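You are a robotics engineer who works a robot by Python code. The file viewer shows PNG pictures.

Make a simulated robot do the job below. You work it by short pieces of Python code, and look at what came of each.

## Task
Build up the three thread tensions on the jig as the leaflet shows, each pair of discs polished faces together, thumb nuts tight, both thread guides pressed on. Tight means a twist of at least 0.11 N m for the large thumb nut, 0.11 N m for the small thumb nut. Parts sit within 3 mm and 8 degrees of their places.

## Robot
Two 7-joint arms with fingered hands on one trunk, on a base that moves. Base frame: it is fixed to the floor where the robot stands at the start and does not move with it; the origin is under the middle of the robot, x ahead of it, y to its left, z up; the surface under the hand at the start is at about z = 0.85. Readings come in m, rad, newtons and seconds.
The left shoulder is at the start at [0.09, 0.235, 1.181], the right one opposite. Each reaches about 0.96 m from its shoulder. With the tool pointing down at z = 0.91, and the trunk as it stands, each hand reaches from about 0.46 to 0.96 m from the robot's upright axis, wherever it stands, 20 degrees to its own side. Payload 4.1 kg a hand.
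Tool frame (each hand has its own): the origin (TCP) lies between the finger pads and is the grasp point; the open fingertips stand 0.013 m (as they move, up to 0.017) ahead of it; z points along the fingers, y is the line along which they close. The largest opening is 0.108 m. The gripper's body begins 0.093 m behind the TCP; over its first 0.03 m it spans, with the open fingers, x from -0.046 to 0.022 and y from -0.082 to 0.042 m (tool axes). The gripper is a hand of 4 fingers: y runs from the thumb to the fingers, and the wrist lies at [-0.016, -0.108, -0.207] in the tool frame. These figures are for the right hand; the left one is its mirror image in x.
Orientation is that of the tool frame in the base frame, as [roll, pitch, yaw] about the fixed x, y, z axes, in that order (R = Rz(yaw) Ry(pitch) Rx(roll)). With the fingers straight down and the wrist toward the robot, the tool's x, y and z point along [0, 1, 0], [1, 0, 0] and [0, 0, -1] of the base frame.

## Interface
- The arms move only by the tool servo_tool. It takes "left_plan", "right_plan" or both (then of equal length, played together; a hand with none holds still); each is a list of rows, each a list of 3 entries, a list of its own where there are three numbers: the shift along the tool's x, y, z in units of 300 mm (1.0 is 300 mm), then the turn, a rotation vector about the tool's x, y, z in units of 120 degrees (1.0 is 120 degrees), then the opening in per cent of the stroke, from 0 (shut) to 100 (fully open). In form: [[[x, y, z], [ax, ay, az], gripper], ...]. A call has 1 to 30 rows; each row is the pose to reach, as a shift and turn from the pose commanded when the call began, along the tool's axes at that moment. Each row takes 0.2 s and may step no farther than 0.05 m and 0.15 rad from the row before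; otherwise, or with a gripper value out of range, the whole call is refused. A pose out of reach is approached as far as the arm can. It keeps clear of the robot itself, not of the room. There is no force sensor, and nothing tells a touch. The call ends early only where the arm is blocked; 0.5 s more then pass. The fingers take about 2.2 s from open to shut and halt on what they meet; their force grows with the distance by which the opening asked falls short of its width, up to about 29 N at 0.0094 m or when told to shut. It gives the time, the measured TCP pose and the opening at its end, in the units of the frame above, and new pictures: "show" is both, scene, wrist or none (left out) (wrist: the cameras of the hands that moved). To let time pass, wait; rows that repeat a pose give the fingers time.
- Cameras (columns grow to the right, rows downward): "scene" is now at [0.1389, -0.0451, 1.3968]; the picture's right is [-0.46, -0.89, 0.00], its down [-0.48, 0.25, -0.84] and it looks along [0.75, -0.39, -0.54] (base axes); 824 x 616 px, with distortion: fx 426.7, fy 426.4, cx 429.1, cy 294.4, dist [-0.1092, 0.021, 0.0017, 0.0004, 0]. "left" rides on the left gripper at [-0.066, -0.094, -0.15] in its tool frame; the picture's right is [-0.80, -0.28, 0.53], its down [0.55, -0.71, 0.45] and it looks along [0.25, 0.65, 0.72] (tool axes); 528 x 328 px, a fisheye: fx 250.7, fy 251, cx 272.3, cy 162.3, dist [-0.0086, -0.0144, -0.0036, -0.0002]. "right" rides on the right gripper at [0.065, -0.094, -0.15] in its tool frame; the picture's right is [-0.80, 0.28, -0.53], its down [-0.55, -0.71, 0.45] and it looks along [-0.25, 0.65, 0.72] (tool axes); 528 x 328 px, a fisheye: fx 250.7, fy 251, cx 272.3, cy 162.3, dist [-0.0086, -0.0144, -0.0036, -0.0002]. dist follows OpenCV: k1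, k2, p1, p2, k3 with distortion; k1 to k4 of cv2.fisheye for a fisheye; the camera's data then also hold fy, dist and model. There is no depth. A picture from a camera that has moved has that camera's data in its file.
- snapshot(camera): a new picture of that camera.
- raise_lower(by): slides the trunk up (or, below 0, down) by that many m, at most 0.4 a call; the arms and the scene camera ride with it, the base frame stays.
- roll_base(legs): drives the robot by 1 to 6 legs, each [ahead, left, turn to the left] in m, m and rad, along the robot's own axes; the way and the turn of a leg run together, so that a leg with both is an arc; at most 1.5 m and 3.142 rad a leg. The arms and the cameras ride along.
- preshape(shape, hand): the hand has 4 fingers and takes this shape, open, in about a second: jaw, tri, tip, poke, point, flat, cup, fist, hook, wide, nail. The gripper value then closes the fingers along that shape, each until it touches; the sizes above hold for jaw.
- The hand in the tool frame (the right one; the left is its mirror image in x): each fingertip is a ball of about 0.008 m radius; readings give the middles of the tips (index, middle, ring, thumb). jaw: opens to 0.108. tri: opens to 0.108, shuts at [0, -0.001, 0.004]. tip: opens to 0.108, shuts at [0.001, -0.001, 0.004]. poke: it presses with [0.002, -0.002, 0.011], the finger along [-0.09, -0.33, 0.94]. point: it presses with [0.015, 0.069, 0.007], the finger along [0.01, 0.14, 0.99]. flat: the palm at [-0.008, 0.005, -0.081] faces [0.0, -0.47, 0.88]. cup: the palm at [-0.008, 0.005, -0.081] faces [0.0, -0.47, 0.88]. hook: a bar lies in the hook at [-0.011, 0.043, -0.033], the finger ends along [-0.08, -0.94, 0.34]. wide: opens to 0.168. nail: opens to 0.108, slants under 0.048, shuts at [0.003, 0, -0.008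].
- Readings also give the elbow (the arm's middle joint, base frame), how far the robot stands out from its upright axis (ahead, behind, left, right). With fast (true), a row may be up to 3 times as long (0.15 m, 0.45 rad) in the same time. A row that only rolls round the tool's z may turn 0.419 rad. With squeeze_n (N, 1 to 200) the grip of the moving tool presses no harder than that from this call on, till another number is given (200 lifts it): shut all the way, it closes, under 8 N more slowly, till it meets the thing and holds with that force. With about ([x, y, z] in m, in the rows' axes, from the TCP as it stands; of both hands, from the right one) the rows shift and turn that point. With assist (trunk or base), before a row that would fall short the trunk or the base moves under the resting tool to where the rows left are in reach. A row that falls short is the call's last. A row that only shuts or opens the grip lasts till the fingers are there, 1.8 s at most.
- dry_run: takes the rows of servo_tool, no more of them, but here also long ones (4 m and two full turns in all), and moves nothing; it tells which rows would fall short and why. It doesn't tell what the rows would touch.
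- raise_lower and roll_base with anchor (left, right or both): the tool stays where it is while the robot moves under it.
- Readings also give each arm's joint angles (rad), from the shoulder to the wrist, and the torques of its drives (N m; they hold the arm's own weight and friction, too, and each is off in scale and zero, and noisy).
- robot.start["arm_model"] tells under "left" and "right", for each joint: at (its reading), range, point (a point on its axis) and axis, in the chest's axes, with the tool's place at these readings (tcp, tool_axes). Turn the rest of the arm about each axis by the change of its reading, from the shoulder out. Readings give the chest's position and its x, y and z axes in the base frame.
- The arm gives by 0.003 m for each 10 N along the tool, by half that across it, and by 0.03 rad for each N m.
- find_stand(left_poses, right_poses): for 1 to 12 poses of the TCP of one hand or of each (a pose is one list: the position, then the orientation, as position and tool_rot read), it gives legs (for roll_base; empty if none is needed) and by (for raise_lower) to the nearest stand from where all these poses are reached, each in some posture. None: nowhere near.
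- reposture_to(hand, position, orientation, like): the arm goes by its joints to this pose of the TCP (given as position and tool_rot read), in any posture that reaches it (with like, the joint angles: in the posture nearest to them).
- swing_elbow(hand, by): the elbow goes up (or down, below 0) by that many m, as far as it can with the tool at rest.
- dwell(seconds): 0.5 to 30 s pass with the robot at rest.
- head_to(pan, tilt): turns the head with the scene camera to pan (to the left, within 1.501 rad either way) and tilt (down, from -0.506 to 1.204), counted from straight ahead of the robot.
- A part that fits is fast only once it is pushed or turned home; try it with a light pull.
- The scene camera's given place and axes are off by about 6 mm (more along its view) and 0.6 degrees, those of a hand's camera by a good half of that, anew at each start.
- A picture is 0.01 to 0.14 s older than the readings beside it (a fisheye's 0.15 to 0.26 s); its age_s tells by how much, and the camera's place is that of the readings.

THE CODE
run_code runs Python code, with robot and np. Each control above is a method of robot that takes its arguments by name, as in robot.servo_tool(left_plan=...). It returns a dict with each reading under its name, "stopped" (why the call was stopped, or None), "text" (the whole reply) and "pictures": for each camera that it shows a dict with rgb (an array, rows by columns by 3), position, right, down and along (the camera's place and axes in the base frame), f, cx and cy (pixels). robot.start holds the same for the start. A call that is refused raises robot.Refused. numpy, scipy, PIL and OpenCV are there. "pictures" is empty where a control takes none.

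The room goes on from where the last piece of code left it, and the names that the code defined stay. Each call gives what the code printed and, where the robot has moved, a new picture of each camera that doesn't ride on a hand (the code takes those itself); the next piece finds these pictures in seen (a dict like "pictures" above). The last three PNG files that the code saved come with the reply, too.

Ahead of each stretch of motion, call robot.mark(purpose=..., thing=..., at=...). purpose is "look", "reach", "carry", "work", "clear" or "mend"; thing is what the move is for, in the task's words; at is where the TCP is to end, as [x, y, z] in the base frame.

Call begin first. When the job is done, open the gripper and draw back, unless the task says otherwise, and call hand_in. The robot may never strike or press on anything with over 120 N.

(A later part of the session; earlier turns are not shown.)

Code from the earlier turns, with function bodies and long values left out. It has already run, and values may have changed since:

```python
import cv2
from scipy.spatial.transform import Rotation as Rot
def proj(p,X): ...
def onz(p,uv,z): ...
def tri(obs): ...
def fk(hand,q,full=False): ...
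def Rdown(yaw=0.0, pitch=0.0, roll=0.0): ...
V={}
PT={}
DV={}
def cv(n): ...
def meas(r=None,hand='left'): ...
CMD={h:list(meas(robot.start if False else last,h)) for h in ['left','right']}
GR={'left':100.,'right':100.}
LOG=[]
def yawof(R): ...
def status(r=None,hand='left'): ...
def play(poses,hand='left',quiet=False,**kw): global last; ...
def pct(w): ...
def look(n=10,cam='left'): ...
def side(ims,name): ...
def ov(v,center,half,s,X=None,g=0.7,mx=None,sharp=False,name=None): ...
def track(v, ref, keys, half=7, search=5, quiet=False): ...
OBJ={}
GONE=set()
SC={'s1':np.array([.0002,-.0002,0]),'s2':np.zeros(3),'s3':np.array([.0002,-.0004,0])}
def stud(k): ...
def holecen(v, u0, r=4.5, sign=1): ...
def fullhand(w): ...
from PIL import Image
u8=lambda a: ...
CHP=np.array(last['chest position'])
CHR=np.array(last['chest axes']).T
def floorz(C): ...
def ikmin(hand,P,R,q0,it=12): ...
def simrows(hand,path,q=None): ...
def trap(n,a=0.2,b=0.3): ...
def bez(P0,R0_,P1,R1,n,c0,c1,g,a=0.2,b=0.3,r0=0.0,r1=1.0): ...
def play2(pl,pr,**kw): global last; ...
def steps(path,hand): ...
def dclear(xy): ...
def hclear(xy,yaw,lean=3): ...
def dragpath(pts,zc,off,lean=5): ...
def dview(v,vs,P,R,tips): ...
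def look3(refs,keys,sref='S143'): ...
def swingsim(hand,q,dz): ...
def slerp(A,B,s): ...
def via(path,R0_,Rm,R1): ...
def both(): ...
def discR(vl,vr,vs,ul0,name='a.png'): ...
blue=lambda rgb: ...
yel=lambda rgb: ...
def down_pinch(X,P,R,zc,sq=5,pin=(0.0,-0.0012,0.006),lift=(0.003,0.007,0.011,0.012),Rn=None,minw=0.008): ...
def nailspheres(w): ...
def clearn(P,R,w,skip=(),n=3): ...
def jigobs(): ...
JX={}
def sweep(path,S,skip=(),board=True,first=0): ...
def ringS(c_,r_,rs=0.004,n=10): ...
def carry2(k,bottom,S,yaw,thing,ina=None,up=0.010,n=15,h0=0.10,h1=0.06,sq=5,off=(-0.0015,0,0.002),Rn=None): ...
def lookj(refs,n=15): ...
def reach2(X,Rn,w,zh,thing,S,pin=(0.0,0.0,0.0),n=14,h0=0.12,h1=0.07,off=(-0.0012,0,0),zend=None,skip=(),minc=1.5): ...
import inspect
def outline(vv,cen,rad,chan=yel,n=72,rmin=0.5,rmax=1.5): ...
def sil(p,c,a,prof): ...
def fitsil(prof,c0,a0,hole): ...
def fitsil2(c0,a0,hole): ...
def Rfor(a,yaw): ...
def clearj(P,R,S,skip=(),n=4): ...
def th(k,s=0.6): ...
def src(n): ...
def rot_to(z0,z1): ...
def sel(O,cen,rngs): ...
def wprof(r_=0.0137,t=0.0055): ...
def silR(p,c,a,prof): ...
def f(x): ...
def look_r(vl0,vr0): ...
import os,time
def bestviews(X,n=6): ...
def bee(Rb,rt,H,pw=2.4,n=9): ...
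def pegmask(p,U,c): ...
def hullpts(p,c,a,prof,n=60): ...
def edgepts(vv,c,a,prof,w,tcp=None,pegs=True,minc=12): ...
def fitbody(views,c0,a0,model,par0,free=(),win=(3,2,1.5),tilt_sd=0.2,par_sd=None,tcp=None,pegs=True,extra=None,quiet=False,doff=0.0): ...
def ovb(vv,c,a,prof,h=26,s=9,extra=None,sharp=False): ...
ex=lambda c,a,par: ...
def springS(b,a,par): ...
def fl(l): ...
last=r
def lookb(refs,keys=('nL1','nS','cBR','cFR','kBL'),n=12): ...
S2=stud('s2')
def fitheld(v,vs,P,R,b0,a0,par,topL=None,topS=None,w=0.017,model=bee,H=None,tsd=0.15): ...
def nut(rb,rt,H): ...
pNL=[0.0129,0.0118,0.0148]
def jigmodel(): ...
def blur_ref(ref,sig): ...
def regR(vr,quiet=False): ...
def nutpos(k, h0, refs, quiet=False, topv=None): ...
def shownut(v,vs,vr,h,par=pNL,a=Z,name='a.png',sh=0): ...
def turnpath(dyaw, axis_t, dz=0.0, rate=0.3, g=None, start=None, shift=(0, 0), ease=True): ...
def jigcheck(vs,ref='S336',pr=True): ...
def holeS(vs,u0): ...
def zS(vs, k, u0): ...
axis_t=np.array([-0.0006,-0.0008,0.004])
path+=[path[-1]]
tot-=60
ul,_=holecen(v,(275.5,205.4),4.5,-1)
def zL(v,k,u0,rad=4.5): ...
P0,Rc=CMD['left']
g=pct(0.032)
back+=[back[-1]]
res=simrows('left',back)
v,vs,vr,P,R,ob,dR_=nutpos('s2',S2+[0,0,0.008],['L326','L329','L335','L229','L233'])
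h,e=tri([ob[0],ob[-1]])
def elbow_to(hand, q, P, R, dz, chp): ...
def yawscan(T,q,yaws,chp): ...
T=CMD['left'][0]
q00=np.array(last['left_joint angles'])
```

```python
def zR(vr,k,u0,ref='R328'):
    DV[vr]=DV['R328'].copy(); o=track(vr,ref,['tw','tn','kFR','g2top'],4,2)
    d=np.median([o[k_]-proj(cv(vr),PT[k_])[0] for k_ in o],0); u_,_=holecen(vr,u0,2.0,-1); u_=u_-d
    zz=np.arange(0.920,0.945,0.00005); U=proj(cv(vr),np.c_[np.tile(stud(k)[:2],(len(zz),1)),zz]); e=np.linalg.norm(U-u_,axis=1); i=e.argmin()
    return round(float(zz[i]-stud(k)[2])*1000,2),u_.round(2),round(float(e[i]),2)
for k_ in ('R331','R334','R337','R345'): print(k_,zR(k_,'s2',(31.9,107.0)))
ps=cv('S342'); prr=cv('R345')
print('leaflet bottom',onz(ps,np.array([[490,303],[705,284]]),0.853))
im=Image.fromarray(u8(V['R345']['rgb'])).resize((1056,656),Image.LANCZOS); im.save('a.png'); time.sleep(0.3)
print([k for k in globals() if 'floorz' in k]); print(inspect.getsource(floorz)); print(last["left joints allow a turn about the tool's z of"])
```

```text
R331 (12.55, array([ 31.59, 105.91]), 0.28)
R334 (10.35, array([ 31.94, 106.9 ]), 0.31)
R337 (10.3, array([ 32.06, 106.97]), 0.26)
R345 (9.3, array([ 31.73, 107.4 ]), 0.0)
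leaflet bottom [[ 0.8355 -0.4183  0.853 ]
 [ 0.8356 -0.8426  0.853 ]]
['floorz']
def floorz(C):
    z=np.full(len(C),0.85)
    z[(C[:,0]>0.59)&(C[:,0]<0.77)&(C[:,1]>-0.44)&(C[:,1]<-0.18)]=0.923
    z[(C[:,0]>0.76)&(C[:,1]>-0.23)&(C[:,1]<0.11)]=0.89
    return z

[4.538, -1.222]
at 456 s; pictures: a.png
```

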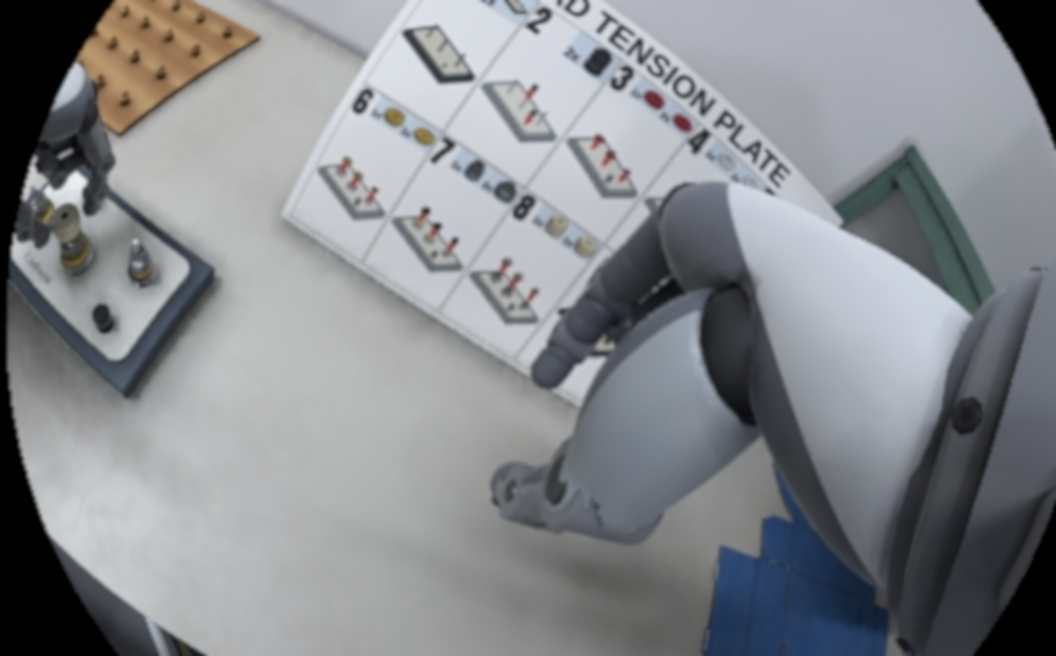

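```python
import inspect
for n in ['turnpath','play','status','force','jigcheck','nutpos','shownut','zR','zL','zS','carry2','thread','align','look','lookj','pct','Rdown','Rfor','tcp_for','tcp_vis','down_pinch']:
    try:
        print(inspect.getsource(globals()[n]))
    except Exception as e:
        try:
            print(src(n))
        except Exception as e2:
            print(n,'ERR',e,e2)
```

```text
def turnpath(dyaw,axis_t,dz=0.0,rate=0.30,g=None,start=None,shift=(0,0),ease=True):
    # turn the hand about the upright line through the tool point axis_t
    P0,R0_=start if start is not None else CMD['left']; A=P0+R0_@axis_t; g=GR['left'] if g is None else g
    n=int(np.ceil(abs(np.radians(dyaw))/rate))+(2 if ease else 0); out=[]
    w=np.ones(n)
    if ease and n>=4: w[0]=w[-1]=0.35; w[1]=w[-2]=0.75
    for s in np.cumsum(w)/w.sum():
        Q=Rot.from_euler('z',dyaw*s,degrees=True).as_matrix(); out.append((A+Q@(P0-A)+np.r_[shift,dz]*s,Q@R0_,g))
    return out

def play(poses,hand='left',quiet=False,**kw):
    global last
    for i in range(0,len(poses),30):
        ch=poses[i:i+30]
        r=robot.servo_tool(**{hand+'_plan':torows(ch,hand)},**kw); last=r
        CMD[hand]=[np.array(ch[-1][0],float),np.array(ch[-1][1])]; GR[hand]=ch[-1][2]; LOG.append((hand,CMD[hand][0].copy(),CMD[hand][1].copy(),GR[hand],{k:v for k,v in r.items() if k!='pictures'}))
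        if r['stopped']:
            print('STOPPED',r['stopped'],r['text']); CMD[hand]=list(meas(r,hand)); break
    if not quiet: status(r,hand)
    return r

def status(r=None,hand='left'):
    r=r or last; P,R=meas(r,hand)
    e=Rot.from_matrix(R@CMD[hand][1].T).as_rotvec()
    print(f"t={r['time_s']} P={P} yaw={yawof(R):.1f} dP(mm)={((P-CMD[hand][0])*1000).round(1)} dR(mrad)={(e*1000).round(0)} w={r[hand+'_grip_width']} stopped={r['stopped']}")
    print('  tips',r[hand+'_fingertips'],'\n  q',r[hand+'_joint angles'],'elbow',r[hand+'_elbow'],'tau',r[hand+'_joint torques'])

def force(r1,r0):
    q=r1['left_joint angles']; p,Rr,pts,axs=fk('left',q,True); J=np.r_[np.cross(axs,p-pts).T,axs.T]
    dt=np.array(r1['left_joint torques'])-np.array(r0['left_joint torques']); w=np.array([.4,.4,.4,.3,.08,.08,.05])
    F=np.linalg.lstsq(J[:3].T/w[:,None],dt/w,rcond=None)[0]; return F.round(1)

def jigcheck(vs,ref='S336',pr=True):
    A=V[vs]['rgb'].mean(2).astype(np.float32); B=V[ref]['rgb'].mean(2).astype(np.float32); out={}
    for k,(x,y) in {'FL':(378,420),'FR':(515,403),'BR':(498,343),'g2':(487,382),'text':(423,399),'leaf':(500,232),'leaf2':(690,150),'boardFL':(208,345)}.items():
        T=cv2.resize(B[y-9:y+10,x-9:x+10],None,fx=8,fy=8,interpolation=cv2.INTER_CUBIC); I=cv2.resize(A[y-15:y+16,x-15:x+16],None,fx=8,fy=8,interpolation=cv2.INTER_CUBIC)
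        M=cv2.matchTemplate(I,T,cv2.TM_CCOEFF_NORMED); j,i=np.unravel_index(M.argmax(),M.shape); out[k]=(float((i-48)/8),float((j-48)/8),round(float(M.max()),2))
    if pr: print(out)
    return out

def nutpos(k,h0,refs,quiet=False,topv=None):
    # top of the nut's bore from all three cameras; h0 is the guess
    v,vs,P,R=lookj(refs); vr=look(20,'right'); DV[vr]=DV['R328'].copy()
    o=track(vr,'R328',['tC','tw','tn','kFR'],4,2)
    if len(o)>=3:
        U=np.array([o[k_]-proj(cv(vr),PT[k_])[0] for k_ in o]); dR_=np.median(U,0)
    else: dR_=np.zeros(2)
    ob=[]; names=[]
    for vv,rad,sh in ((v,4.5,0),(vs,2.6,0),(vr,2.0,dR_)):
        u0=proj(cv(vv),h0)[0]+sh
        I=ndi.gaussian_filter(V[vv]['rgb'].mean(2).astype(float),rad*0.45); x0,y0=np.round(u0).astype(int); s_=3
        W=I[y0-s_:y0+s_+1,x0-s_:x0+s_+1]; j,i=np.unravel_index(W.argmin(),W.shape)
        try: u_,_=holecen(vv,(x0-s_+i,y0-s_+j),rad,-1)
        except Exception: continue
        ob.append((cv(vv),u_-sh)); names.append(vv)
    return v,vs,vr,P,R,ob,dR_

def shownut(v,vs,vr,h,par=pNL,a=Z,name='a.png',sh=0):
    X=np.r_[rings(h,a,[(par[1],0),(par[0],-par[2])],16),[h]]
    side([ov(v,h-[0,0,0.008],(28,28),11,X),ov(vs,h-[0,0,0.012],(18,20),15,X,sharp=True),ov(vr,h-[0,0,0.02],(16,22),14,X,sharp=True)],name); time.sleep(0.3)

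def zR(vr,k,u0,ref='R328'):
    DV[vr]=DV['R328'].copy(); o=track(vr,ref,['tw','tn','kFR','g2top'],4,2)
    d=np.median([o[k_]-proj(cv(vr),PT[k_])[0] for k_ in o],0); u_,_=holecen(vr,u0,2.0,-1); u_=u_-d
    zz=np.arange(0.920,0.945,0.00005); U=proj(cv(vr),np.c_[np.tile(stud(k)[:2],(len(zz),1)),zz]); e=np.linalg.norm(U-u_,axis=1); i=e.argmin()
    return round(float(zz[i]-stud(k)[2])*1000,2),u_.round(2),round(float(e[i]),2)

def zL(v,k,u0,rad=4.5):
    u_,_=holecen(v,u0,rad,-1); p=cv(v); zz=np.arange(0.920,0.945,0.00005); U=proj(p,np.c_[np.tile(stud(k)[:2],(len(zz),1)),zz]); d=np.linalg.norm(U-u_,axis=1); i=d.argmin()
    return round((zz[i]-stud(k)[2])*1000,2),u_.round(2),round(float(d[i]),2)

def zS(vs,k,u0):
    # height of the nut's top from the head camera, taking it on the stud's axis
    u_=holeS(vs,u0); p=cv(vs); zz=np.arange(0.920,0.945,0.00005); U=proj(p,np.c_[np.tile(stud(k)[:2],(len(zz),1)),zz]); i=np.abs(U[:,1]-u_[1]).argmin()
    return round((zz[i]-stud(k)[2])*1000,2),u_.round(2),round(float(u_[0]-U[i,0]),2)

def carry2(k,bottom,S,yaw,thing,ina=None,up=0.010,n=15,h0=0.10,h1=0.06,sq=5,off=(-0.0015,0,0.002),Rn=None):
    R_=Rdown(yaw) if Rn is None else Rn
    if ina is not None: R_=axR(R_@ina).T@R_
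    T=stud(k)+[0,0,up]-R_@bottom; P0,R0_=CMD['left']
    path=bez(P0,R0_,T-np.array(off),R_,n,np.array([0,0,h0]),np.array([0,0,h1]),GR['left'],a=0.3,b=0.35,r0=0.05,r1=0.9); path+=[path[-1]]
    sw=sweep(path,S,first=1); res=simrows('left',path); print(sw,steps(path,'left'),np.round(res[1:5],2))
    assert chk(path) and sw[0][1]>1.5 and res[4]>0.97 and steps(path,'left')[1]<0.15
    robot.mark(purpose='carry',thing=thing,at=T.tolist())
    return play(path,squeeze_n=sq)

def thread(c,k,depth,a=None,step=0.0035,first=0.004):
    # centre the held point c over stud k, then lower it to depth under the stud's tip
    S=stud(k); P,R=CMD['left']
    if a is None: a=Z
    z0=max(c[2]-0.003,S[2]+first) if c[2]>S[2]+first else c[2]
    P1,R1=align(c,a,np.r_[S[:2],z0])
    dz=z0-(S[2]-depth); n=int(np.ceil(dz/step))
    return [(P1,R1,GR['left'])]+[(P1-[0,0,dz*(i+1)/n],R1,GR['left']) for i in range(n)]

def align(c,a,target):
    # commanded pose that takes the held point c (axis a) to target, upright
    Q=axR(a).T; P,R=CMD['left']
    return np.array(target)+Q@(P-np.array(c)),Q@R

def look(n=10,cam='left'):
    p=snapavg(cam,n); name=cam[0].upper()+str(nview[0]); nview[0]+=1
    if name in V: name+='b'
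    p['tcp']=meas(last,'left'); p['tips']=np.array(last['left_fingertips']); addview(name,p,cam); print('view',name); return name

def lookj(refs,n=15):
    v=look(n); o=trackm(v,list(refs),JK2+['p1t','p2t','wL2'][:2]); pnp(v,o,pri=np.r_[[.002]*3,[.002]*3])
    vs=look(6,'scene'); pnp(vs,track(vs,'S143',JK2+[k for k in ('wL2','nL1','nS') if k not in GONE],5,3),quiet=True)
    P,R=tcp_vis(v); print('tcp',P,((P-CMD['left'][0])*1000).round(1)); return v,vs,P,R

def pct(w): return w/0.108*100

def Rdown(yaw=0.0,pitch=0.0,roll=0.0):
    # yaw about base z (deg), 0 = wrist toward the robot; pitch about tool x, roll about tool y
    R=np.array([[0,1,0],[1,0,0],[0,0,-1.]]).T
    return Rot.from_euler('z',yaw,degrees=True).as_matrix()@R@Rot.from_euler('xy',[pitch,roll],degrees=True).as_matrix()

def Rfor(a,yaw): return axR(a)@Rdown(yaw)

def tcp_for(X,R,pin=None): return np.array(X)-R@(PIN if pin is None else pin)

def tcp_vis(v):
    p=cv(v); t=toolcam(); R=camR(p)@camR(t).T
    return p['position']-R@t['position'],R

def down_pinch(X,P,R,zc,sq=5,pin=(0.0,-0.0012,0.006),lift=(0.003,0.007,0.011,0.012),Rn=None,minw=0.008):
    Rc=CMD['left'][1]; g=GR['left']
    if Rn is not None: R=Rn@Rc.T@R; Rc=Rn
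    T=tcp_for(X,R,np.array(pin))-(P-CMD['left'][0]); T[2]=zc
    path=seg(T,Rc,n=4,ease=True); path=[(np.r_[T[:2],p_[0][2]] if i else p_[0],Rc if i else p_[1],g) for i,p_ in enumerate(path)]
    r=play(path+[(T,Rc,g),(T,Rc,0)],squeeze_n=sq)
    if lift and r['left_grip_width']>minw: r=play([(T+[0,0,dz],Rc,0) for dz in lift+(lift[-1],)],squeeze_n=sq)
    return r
at 456 s; pictures: none, as the robot has not moved
```

```python
status()
print(CMD['left'],GR, axis_t, tot)
for h,P,R,g,r in LOG[-12:]:
    print(h,P.round(4),round(yawof(R),1),round(g,1),r['time_s'],r['left_grip_width'],r['left_joint torques'],r['left_joint angles'])
print(last['text'])
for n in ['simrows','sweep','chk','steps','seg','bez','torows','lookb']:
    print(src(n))
print(JX, GONE, OBJ.keys())
```

```text
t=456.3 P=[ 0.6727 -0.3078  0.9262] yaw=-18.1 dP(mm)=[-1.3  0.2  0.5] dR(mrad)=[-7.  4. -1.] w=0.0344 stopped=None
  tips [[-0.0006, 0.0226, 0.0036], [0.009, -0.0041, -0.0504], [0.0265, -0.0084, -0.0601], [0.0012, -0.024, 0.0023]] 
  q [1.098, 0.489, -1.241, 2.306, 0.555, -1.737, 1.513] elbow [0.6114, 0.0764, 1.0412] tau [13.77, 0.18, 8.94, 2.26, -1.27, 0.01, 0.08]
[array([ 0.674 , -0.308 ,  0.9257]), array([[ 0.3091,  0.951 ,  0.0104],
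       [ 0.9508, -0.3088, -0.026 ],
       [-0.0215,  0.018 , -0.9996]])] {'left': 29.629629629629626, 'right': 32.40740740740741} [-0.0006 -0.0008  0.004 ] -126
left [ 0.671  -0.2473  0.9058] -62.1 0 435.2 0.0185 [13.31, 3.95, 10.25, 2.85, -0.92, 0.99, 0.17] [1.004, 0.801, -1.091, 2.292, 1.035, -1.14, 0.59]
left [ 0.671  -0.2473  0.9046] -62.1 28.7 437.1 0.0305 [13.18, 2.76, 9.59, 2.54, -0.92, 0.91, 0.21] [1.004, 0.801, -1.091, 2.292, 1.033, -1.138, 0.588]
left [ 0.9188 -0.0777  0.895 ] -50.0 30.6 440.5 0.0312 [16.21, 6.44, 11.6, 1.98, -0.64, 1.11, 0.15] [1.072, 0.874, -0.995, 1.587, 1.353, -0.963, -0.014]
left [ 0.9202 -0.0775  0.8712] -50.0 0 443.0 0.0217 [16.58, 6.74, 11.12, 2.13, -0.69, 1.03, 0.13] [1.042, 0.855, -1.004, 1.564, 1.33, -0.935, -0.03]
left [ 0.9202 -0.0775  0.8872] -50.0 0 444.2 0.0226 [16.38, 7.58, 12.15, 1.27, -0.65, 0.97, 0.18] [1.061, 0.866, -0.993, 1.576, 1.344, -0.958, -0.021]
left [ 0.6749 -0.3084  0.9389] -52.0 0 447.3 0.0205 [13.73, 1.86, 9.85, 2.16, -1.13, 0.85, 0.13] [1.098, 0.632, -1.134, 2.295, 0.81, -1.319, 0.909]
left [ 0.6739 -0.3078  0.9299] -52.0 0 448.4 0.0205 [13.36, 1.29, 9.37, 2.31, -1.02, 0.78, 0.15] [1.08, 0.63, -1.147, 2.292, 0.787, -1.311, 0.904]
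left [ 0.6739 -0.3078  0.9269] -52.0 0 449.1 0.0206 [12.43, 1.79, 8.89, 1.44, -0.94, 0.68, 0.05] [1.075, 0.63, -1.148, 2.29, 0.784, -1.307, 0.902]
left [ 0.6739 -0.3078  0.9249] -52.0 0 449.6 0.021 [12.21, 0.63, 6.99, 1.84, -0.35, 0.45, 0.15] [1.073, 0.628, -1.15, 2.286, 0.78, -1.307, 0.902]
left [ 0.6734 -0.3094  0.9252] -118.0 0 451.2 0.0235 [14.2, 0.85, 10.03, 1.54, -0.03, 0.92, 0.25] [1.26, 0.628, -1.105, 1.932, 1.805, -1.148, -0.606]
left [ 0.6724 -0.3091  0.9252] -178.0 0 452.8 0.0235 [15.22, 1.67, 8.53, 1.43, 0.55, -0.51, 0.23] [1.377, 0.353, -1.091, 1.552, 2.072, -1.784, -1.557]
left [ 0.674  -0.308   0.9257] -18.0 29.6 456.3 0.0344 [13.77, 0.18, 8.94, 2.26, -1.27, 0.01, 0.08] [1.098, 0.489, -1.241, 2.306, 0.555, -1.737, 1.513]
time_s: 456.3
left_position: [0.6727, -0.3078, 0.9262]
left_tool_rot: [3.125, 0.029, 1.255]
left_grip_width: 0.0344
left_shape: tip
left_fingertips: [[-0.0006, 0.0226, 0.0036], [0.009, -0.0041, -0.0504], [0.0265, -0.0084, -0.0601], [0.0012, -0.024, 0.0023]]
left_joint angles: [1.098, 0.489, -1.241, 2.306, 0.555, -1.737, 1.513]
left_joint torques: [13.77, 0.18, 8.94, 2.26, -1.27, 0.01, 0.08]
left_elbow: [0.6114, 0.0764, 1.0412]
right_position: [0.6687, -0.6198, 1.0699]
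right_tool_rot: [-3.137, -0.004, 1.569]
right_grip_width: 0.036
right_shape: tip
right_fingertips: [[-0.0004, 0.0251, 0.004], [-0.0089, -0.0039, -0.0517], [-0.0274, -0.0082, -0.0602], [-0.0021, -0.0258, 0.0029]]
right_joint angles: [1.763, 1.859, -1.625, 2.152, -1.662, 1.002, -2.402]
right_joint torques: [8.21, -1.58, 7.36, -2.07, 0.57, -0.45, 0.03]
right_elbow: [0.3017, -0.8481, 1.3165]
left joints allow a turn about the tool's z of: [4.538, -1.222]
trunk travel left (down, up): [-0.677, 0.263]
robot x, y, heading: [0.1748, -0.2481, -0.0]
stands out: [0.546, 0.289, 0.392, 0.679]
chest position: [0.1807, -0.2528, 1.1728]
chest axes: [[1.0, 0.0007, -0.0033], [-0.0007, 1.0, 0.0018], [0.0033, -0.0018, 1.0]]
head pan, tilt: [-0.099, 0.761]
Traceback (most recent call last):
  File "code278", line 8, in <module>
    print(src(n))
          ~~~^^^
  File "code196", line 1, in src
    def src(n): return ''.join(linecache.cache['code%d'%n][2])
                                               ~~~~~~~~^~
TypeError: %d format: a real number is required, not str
at 456 s; pictures: none, as the robot has not moved
```

```python
h0=stud('s2')+[0,0,0.0093] if 's2' in str(stud.__code__.co_consts) or True else None
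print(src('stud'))
shownut('L343','S344','R345',h0)
from PIL import Image
Image.fromarray(np.clip(V['S344']['rgb'],0,255).astype(np.uint8)).save('b.png')
Image.fromarray(np.clip(V['L343']['rgb'],0,255).astype(np.uint8)).resize((1056,656)).save('c.png'); time.sleep(0.3)
```

```text
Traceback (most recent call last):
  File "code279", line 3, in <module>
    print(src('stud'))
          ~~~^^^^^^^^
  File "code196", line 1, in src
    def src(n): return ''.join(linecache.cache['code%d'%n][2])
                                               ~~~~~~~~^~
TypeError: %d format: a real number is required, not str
at 456 s; pictures: none, as the robot has not moved
```

```python
print(SC, list(PT)[:40])
K1,K2,K3=[k for k in SC][:3]; print(K1,K2,K3)
h0=stud('s2')+[0,0,0.0093]
shownut('L343','S344','R345',h0)
Image.fromarray(u8(V['S344']['rgb'])).save('b.png')
Image.fromarray(u8(V['L343']['rgb'])).resize((1056,656)).save('c.png'); time.sleep(0.3)
```

```text
{'s1': array([ 0.0002, -0.0002,  0.    ]), 's2': array([0., 0., 0.]), 's3': array([ 0.0002, -0.0004,  0.    ])} ['cBL', 'cBR', 'cFL', 'cFR', 'dL1', 'dL2', 'dS', 'g1', 'g2', 'jBL', 'jBR', 'jFL', 'jFR', 'nL1', 'nS', 'p1b', 'p2b', 's1b', 's2b', 's3b', 'wL1', 'wL2', 'wS', 'p1t', 'p2t', 's1t', 's2t', 's3t', 'fL1', 'fL2', 'fS', 'uL1', 'uL2', 'uS', 'tC', 'tw', 'tn', 'kFR', 'kFL', 'kBL']
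s1 s2 s3
L343 org (253, 179) s 11 width 616
S344 org (422, 340) s 15 width 540
R345 org (18, 93) s 14 width 448
at 456 s; pictures: a.png, b.png, c.png
```

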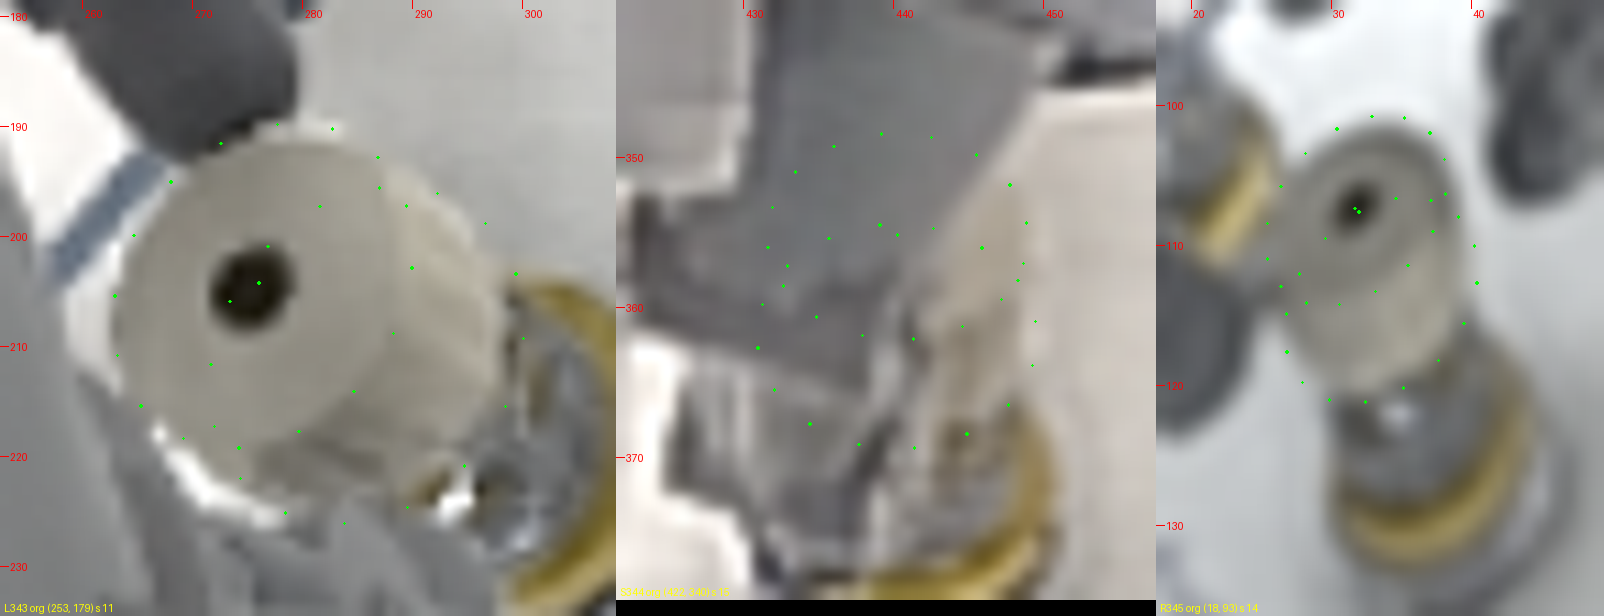

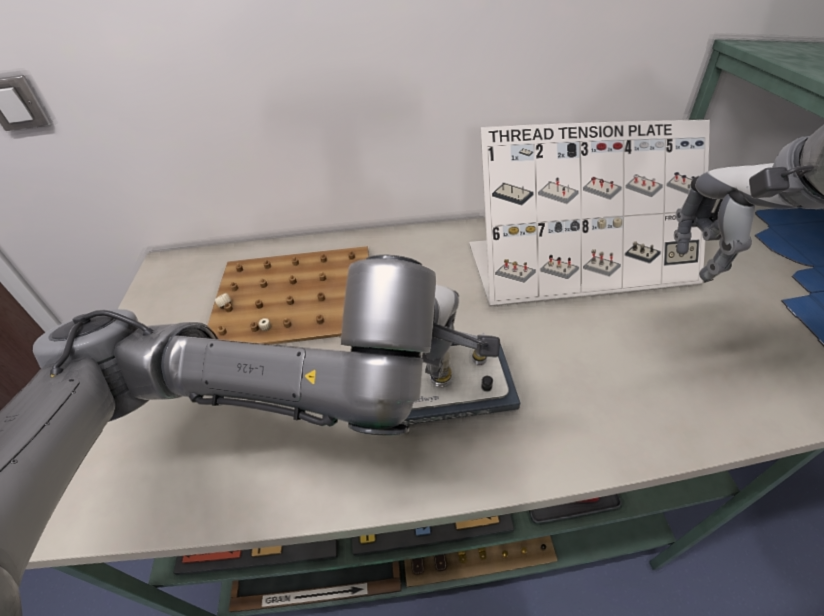

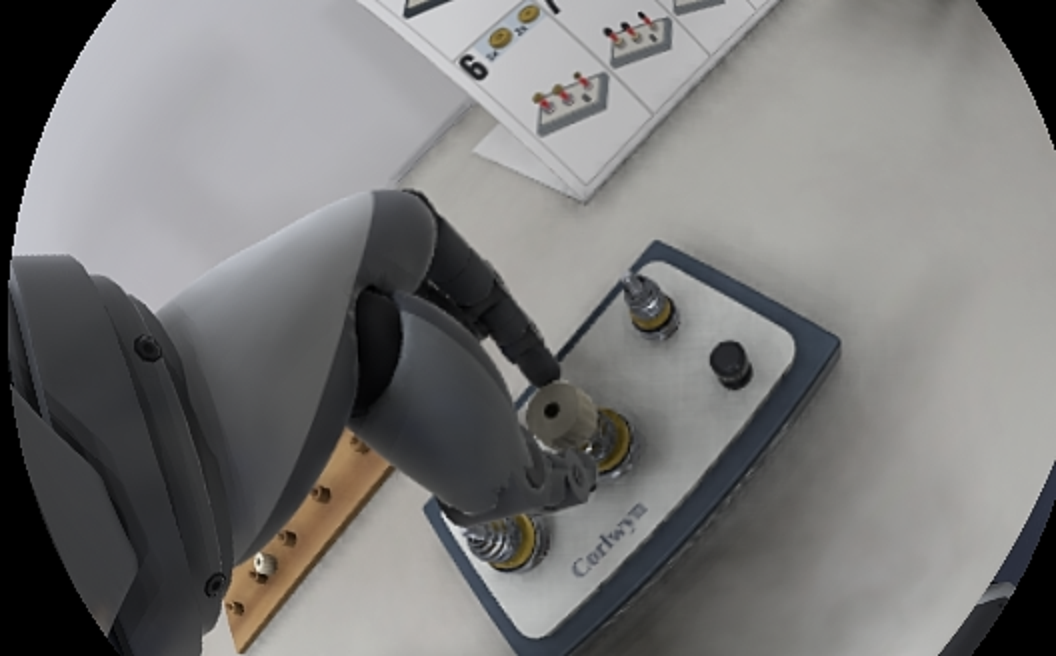

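```python
def stroke(dyaw=-160,dz=-0.0009,sq=9,gopen=0.032,rate=0.33,back=True,backyaw=None,dzb=0.0,shut=True):
    P0,Rc=CMD['left']
    fw=([(P0,Rc,0)] if shut else [])+turnpath(dyaw,axis_t,dz=dz,rate=rate,g=0)
    res=simrows('left',fw); assert res[1]<0.001 and res[2]>0.05,res
    r1=play(fw,squeeze_n=sq,quiet=True); P,R=meas(r1,'left'); e=Rot.from_matrix(R@CMD['left'][1].T).as_rotvec()
    print('end of stroke t',r1['time_s'],'w',r1['left_grip_width'],'dP',((P-CMD['left'][0])*1000).round(1),'dR',(e*1000).round(0),'tau',r1['left_joint torques'],'tips',r1['left_fingertips'][0],r1['left_fingertips'][3])
    if r1['stopped'] or not back: return r1,None
    return r1,swingback(-dyaw if backyaw is None else backyaw,gopen,dzb,sq)
def swingback(dyaw,gopen=0.032,dz=0.0,sq=9):
    P0,Rc=CMD['left']; g=pct(gopen)
    bk=[(P0,Rc,g)]+turnpath(dyaw,axis_t,dz=dz,rate=0.38,g=g); bk+=[bk[-1]]
    return play(bk,squeeze_n=sq)
def nutlook(k,hz,refs,par=pNL,show=True):
    v,vs,vr,P,R,ob,dR_=nutpos(k,stud(k)+[0,0,hz],refs)
    h,e=tri([ob[0],ob[-1]]); 
    print('tri',((h-stud(k))*1000).round(2),np.round(e,2),'in hand',(R.T@(h-P)*1000).round(1),'zL',zL(v,k,ob[0][1]),'zR',zR(vr,k,ob[-1][1]+dR_))
    if show: shownut(v,vs,vr,h,par)
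    return v,vs,vr,h
robot.mark(purpose='work',thing='screw the large thumb nut down the middle stud',at=(CMD['left'][0]-[0,0,0.001]).tolist())
r1,r2=stroke(); tot-=160
v,vs,vr,h=nutlook('s2',0.008,['L343','L326','L329','L335']); jigcheck(vs)
```

```text
end of stroke t 460.0 w 0.0216 dP [-1.7  1.   0.8] dR [-2.  4. -1.] tau [16.1, 2.12, 9.0, 0.59, 0.35, -0.7, 0.23] tips [-0.001, 0.0164, 0.0038] [0.001, -0.0182, 0.0027]
t=463.4 P=[ 0.6733 -0.3075  0.9247] yaw=-18.2 dP(mm)=[-0.7  0.5 -0.1] dR(mrad)=[-8. -0. -3.] w=0.0321 stopped=None
  tips [[0.0, 0.0234, 0.0043], [0.0093, -0.0039, -0.0509], [0.027, -0.0072, -0.06], [0.0024, -0.0239, 0.0034]] 
  q [1.138, 0.515, -1.279, 2.311, 0.567, -1.702, 1.553] elbow [0.6149, 0.0784, 1.0529] tau [13.64, 0.43, 8.52, 2.41, -1.21, -0.05, 0.09]
view L346
L346 dv [ 0.1  0.5  0.9  0.4  0.3 -0.8] res {'tC': [-0.3, -0.4], 'tw': [-0.2, -0.2], 'tn': [-0.2, -0.2], 'kFR': [0.5, -0.1], 'kBL': [0.0, 0.6], 'p1t': [0.1, 0.2], 'p2t': [0.3, 0.2]}
view S347
tcp [ 0.6724 -0.3064  0.9268] [-1.6  1.6  2. ]
view R348
tri [0.23 0.82 8.1 ] [[-0. -0.]
 [-0.  0.]] in hand [-1.5 -0.2 -4. ] zL (np.float64(8.6), array([275.85, 205.14]), 1.01) zR (9.1, array([ 31.71, 107.44]), 0.0)
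L346 org (253, 180) s 11 width 616
S347 org (421, 340) s 15 width 540
R348 org (18, 94) s 14 width 448
{'FL': (-6.0, 2.625, 0.44), 'FR': (-0.375, 0.625, 0.99), 'BR': (-0.625, 0.625, 0.56), 'g2': (-0.375, 0.625, 0.99), 'text': (0.125, 0.625, 0.94), 'leaf': (-0.25, 0.5, 0.96), 'leaf2': (-0.125, 0.375, 1.0), 'boardFL': (2.625, -2.25, 0.53)}
at 463 s; pictures: scene, a.png
```

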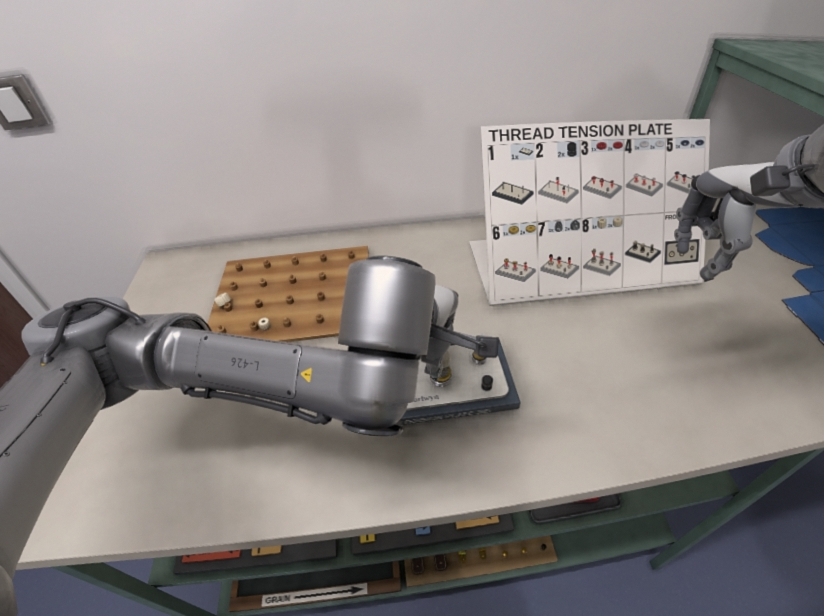

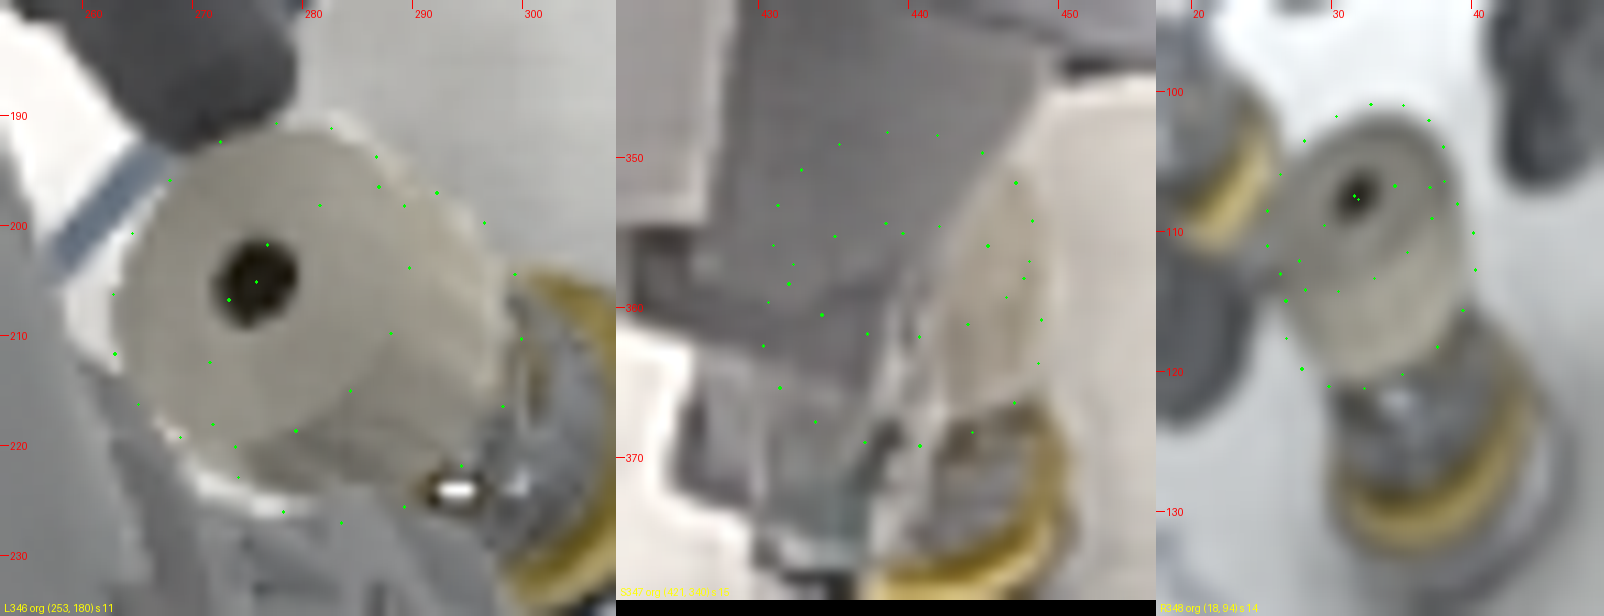

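```python
def shiftpx(va,vb,box,s=8,m=4):
    # shift of the patch box (x0,y0,x1,y1) of va found in vb
    A=V[va]['rgb'].astype(np.float32); B=V[vb]['rgb'].astype(np.float32); x0,y0,x1,y1=box
    T=cv2.resize(A[y0:y1,x0:x1],None,fx=s,fy=s,interpolation=cv2.INTER_CUBIC); I=cv2.resize(B[y0-m:y1+m,x0-m:x1+m],None,fx=s,fy=s,interpolation=cv2.INTER_CUBIC)
    M=cv2.matchTemplate(I,T,cv2.TM_CCOEFF_NORMED); j,i=np.unravel_index(M.argmax(),M.shape)
    def sub(a,b,c): return 0.5*(a-c)/(a-2*b+c)
    di=sub(*M[j,i-1:i+2]) if 0<i<M.shape[1]-1 else 0; dj=sub(*M[j-1:j+2,i]) if 0<j<M.shape[0]-1 else 0
    return np.array([(i+di)/s-m,(j+dj)/s-m]),float(M.max())
pr=cv('R345'); print('px per mm of z',(proj(pr,S2+[0,0,0.008])-proj(pr,S2+[0,0,0.009]))[0])
for vb in ('R331','R334','R337','R348'):
    a,qa=shiftpx('R345',vb,(30,124,47,136)); b,qb=shiftpx('R345',vb,(28,102,38,112)); print(vb,a.round(2),round(qa,3),b.round(2),round(qb,3),(b-a).round(2))
pl=cv('L343'); print('L px per mm z',(proj(pl,S2+[0,0,0.008])-proj(pl,S2+[0,0,0.009]))[0])
print(zL('L343','s2',(275.3,204.6)),zL('L346','s2',(275.8,205.1)))
side([ov(k_,S2-[0,0,0.01],(18,24),14,np.zeros((0,3))+S2,sharp=True) for k_ in ('R334','R345','R348')],'a.png'); time.sleep(0.3)
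```

```text
px per mm of z [0.1191 0.4437]
R331 [-0.12  0.15] 0.922 [-0.47 -2.  ] 0.888 [-0.34 -2.15]
R334 [-0.08  0.14] 0.932 [-0.09 -0.85] 0.886 [-0.01 -0.99]
R337 [-0.15  0.18] 0.927 [-0.05 -0.9 ] 0.89 [ 0.11 -1.08]
R348 [0.01 0.02] 0.992 [-0.    0.21] 0.993 [-0.01  0.19]
L px per mm z [0.6709 0.4514]
(np.float64(9.6), array([275.4 , 204.76]), 0.79) (np.float64(8.6), array([275.85, 205.14]), 1.01)
R334 org (16, 91) s 14 width 504
R345 org (16, 91) s 14 width 504
R348 org (15, 91) s 14 width 504
at 463 s; pictures: a.png
```

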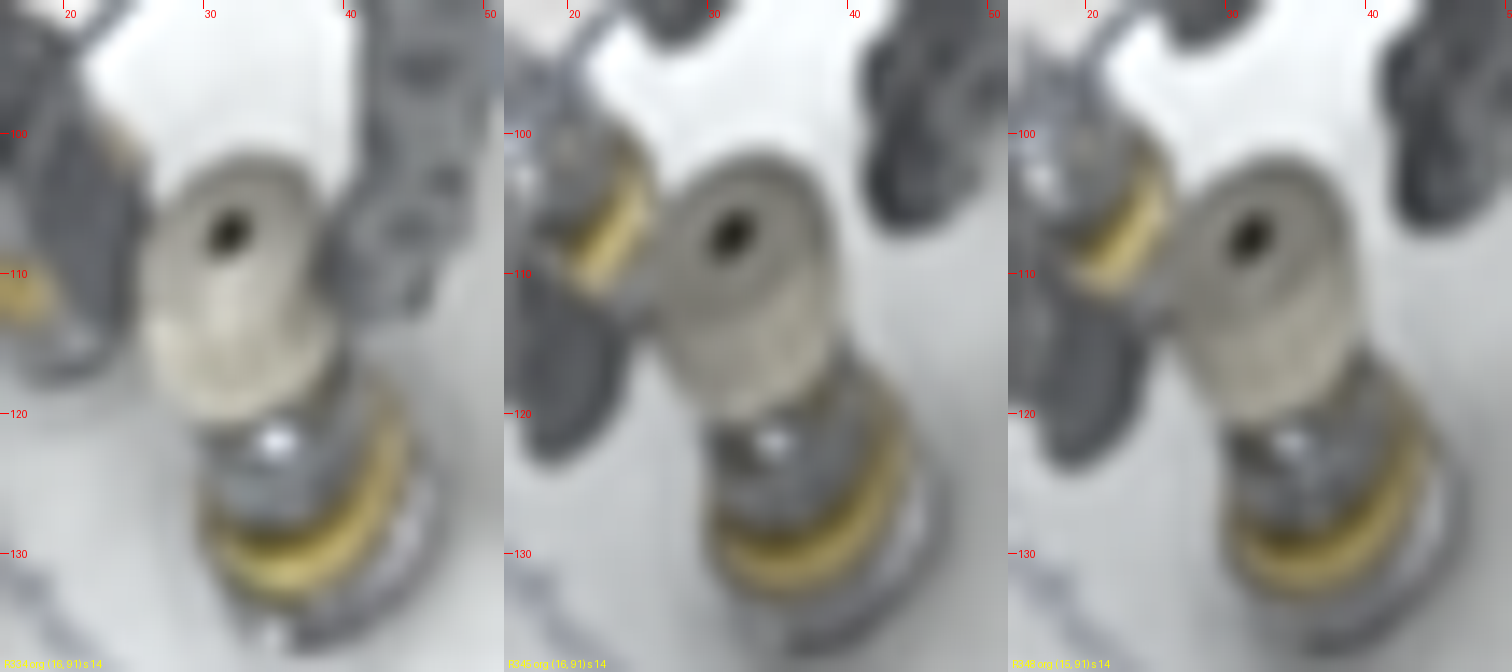

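```python
def rdrop(ref,box0=(30,124,47,136),box1=(28,102,38,112),k='s2',n=20):
    vr=look(n,'right'); DV[vr]=DV['R328'].copy(); a,qa=shiftpx(ref,vr,box0); b,qb=shiftpx(ref,vr,box1)
    pr=cv(ref); d=(proj(pr,stud(k)+[0,0,0.008])-proj(pr,stud(k)+[0,0,0.009]))[0]
    return vr,float((b-a)@d/(d@d)),round(qa,3),round(qb,3)
DROP=[(-126,0.0),(-286,0.43)]
for i in range(2):
    r1,r2=stroke(dz=-0.0003); tot-=160
    vr,d,qa,qb=rdrop('R345'); DROP.append((tot,round(d,2))); print(DROP,qa,qb)
    if r1['stopped'] or d-DROP[-2][1]<0.25 or r1['left_joint torques'][6]>0.33: break
v,vs,vr,h=nutlook('s2',0.008,['L346','L343','L326','L329','L335']); jigcheck(vs,'S344')
```

```text
end of stroke t 466.9 w 0.0208 dP [-1.8 -0.4  0.1] dR [-4.  4. -1.] tau [16.5, 2.82, 10.88, 0.85, 0.72, -0.05, 0.14] tips [-0.0004, 0.016, 0.0039] [0.0006, -0.0187, 0.0033]
t=470.6 P=[ 0.6723 -0.3068  0.9249] yaw=-18.0 dP(mm)=[-1.7  1.2  0.4] dR(mrad)=[-3.  3. -0.] w=0.033 stopped=None
  tips [[-0.0006, 0.0247, 0.0037], [0.0091, -0.0047, -0.0516], [0.0269, -0.0078, -0.0597], [0.0016, -0.0255, 0.0025]] 
  q [1.19, 0.532, -1.323, 2.313, 0.597, -1.67, 1.6] elbow [0.6193, 0.0813, 1.0744] tau [13.4, 0.25, 8.86, 1.85, -1.11, -0.18, 0.18]
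view R349
[(-126, 0.0), (-286, 0.43), (-446, 0.73)] 0.978 0.988
end of stroke t 473.9 w 0.0201 dP [-1.9  0.3  0.6] dR [-1. -1.  2.] tau [16.48, 2.02, 9.29, 0.15, 0.41, -0.88, 0.29] tips [-0.0009, 0.0153, 0.0045] [0.0016, -0.019, 0.0028]
t=477.3 P=[ 0.6705 -0.3073  0.9251] yaw=-18.2 dP(mm)=[-3.5  0.7  0.9] dR(mrad)=[-8.  2. -3.] w=0.0322 stopped=None
  tips [[0.0003, 0.0243, 0.0045], [0.0093, -0.0045, -0.0504], [0.0267, -0.0074, -0.0598], [0.0023, -0.0251, 0.0032]] 
  q [1.243, 0.56, -1.372, 2.321, 0.616, -1.623, 1.653] elbow [0.63, 0.0844, 1.0927] tau [13.73, 1.27, 8.69, 1.63, -1.28, -0.04, 0.16]
view R350
[(-126, 0.0), (-286, 0.43), (-446, 0.73), (-606, 1.12)] 0.982 0.989
view L351
L351 dv [ -1.9   1.9   0.7   2.   -0.2 -13.6] res {'tC': [-0.1, -0.2], 'tw': [-0.1, -0.2], 'tn': [-0.0, -0.1], 'kFR': [0.3, 0.5], 'kBL': [0.1, 0.3], 'p1t': [-0.9, -0.8], 'p2t': [0.4, 0.4]}
view S352
tcp [ 0.671  -0.3062  0.9265] [-3.   1.8  2.2]
view R353
tri [0.58 1.07 6.89] [[ 0.09  0.03]
 [ 0.01 -0.05]] in hand [-0.8  1.4 -3.2] zL (np.float64(8.0), array([275.03, 204.1 ]), 1.27) zR (8.05, array([ 31.92, 107.84]), 0.1)
L351 org (252, 179) s 11 width 616
S352 org (421, 339) s 15 width 540
R353 org (18, 94) s 14 width 448
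{'FL': (-6.0, -1.625, 0.9), 'FR': (0.375, -1.625, 1.0), 'BR': (0.375, -0.75, 0.97), 'g2': (0.125, -1.625, 1.0), 'text': (0.0, -1.375, 0.72), 'leaf': (0.125, -1.875, 0.99), 'leaf2': (0.75, -2.125, 0.99), 'boardFL': (6.0, 3.375, 0.02)}
at 477 s; pictures: scene, a.png
```

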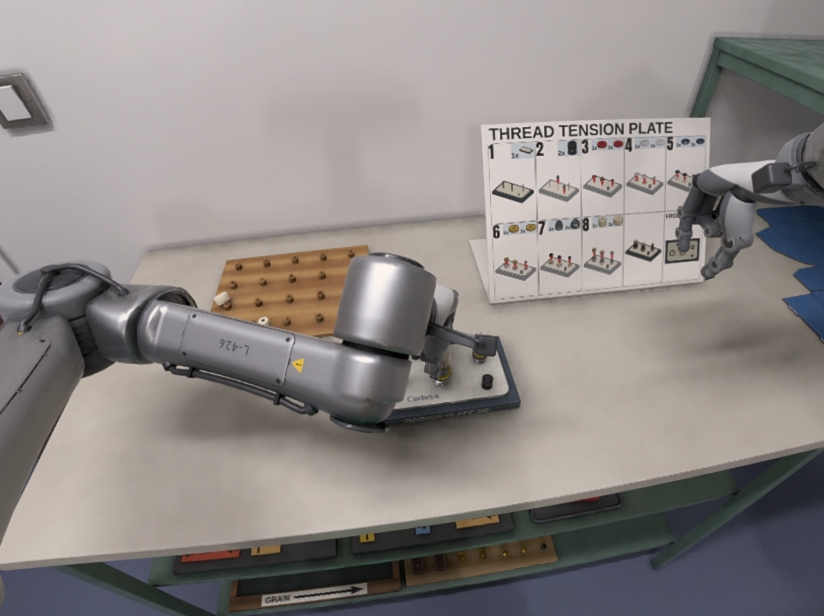

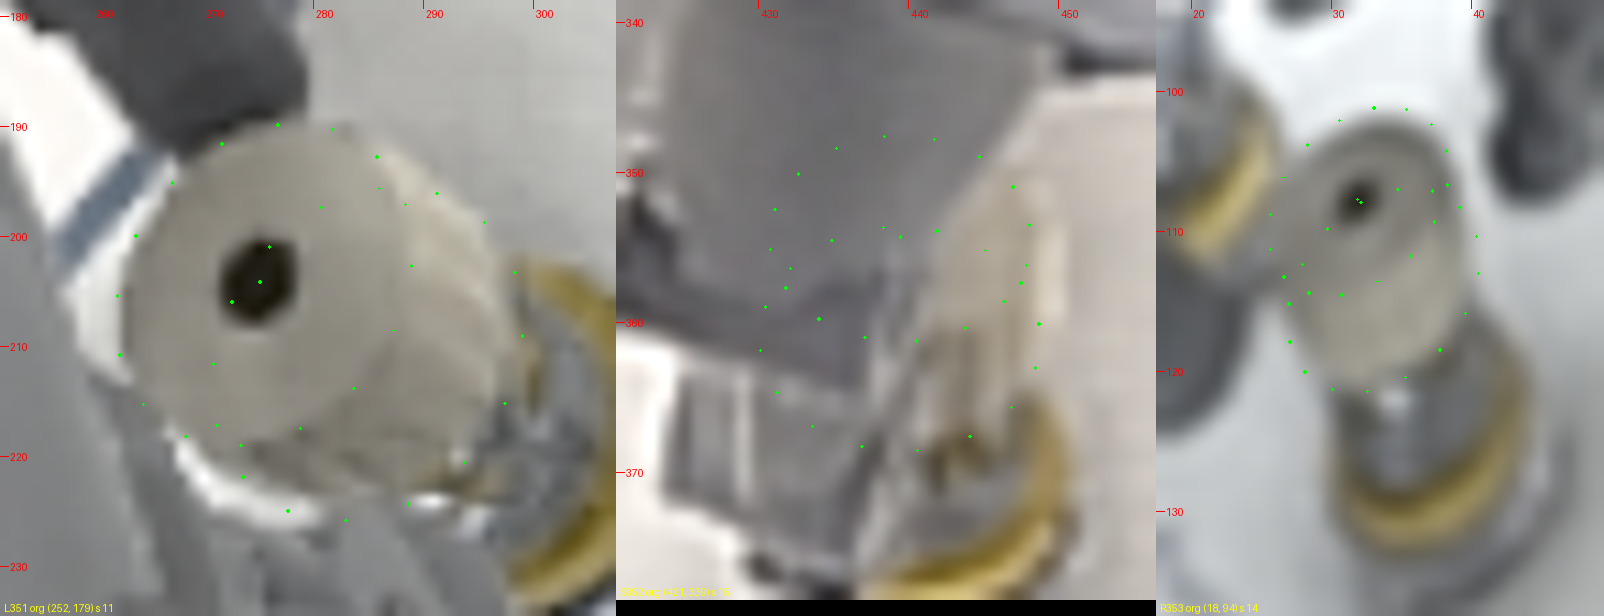

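```python
for h_,P,R,g,r in LOG[-8:]:
    print(r['time_s'],r['robot x, y, heading'],r['chest position'],np.round(r['chest axes'],4).tolist(),r['left_elbow'],r["left joints allow a turn about the tool's z of"],r['head pan, tilt'])
print(DV['S344'],DV['S347'],DV['S352'])
print(CHP)
```

```text
452.8 [0.1748, -0.2481, -0.0] [0.1811, -0.2528, 1.1674] [[1.0, 0.0004, -0.0039], [-0.0004, 1.0, 0.0021], [0.0039, -0.0021, 1.0]] [0.6479, -0.0031, 1.1271] [1.745, -4.014] [-0.099, 0.761]
456.3 [0.1748, -0.2481, -0.0] [0.1807, -0.2528, 1.1728] [[1.0, 0.0007, -0.0033], [-0.0007, 1.0, 0.0018], [0.0033, -0.0018, 1.0]] [0.6114, 0.0764, 1.0412] [4.538, -1.222] [-0.099, 0.761]
460.0 [0.1748, -0.2481, -0.0] [0.1813, -0.2524, 1.1729] [[1.0, 0.0005, -0.004], [-0.0005, 1.0, 0.0022], [0.004, -0.0022, 1.0]] [0.6491, -0.0052, 1.1334] [1.745, -4.014] [-0.099, 0.761]
463.4 [0.1748, -0.2481, -0.0] [0.1794, -0.2532, 1.1708] [[1.0, 0.0007, -0.0033], [-0.0007, 1.0, 0.0018], [0.0033, -0.0018, 1.0]] [0.6149, 0.0784, 1.0529] [4.538, -1.222] [-0.099, 0.761]
466.9 [0.1748, -0.2481, -0.0] [0.1819, -0.2531, 1.1725] [[1.0, 0.0006, -0.0042], [-0.0006, 1.0, 0.0023], [0.0042, -0.0023, 1.0]] [0.6492, -0.008, 1.1433] [1.745, -4.014] [-0.099, 0.761]
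470.6 [0.1748, -0.2481, -0.0] [0.1802, -0.2514, 1.1703] [[1.0, 0.0005, -0.0033], [-0.0005, 1.0, 0.0015], [0.0033, -0.0015, 1.0]] [0.6193, 0.0813, 1.0744] [4.538, -1.222] [-0.099, 0.761]
473.9 [0.1748, -0.2481, -0.0] [0.1819, -0.2526, 1.168] [[1.0, 0.0005, -0.004], [-0.0005, 1.0, 0.0022], [0.004, -0.0022, 1.0]] [0.6507, -0.0067, 1.1553] [1.745, -4.014] [-0.099, 0.761]
477.3 [0.1748, -0.2481, -0.0] [0.1812, -0.2526, 1.1695] [[1.0, 0.0007, -0.0033], [-0.0007, 1.0, 0.0018], [0.0033, -0.0018, 1.0]] [0.63, 0.0844, 1.0927] [4.538, -1.222] [-0.099, 0.761]
[ 0.0001  0.0001 -0.0003  0.      0.0005 -0.0003] [ 0.0002  0.0001 -0.0003 -0.0001  0.0004 -0.0004] [ 0.0002  0.0001 -0.0002 -0.      0.0004 -0.0003]
[ 0.181  -0.2519  1.1693]
at 477 s; pictures: none, as the robot has not moved
```

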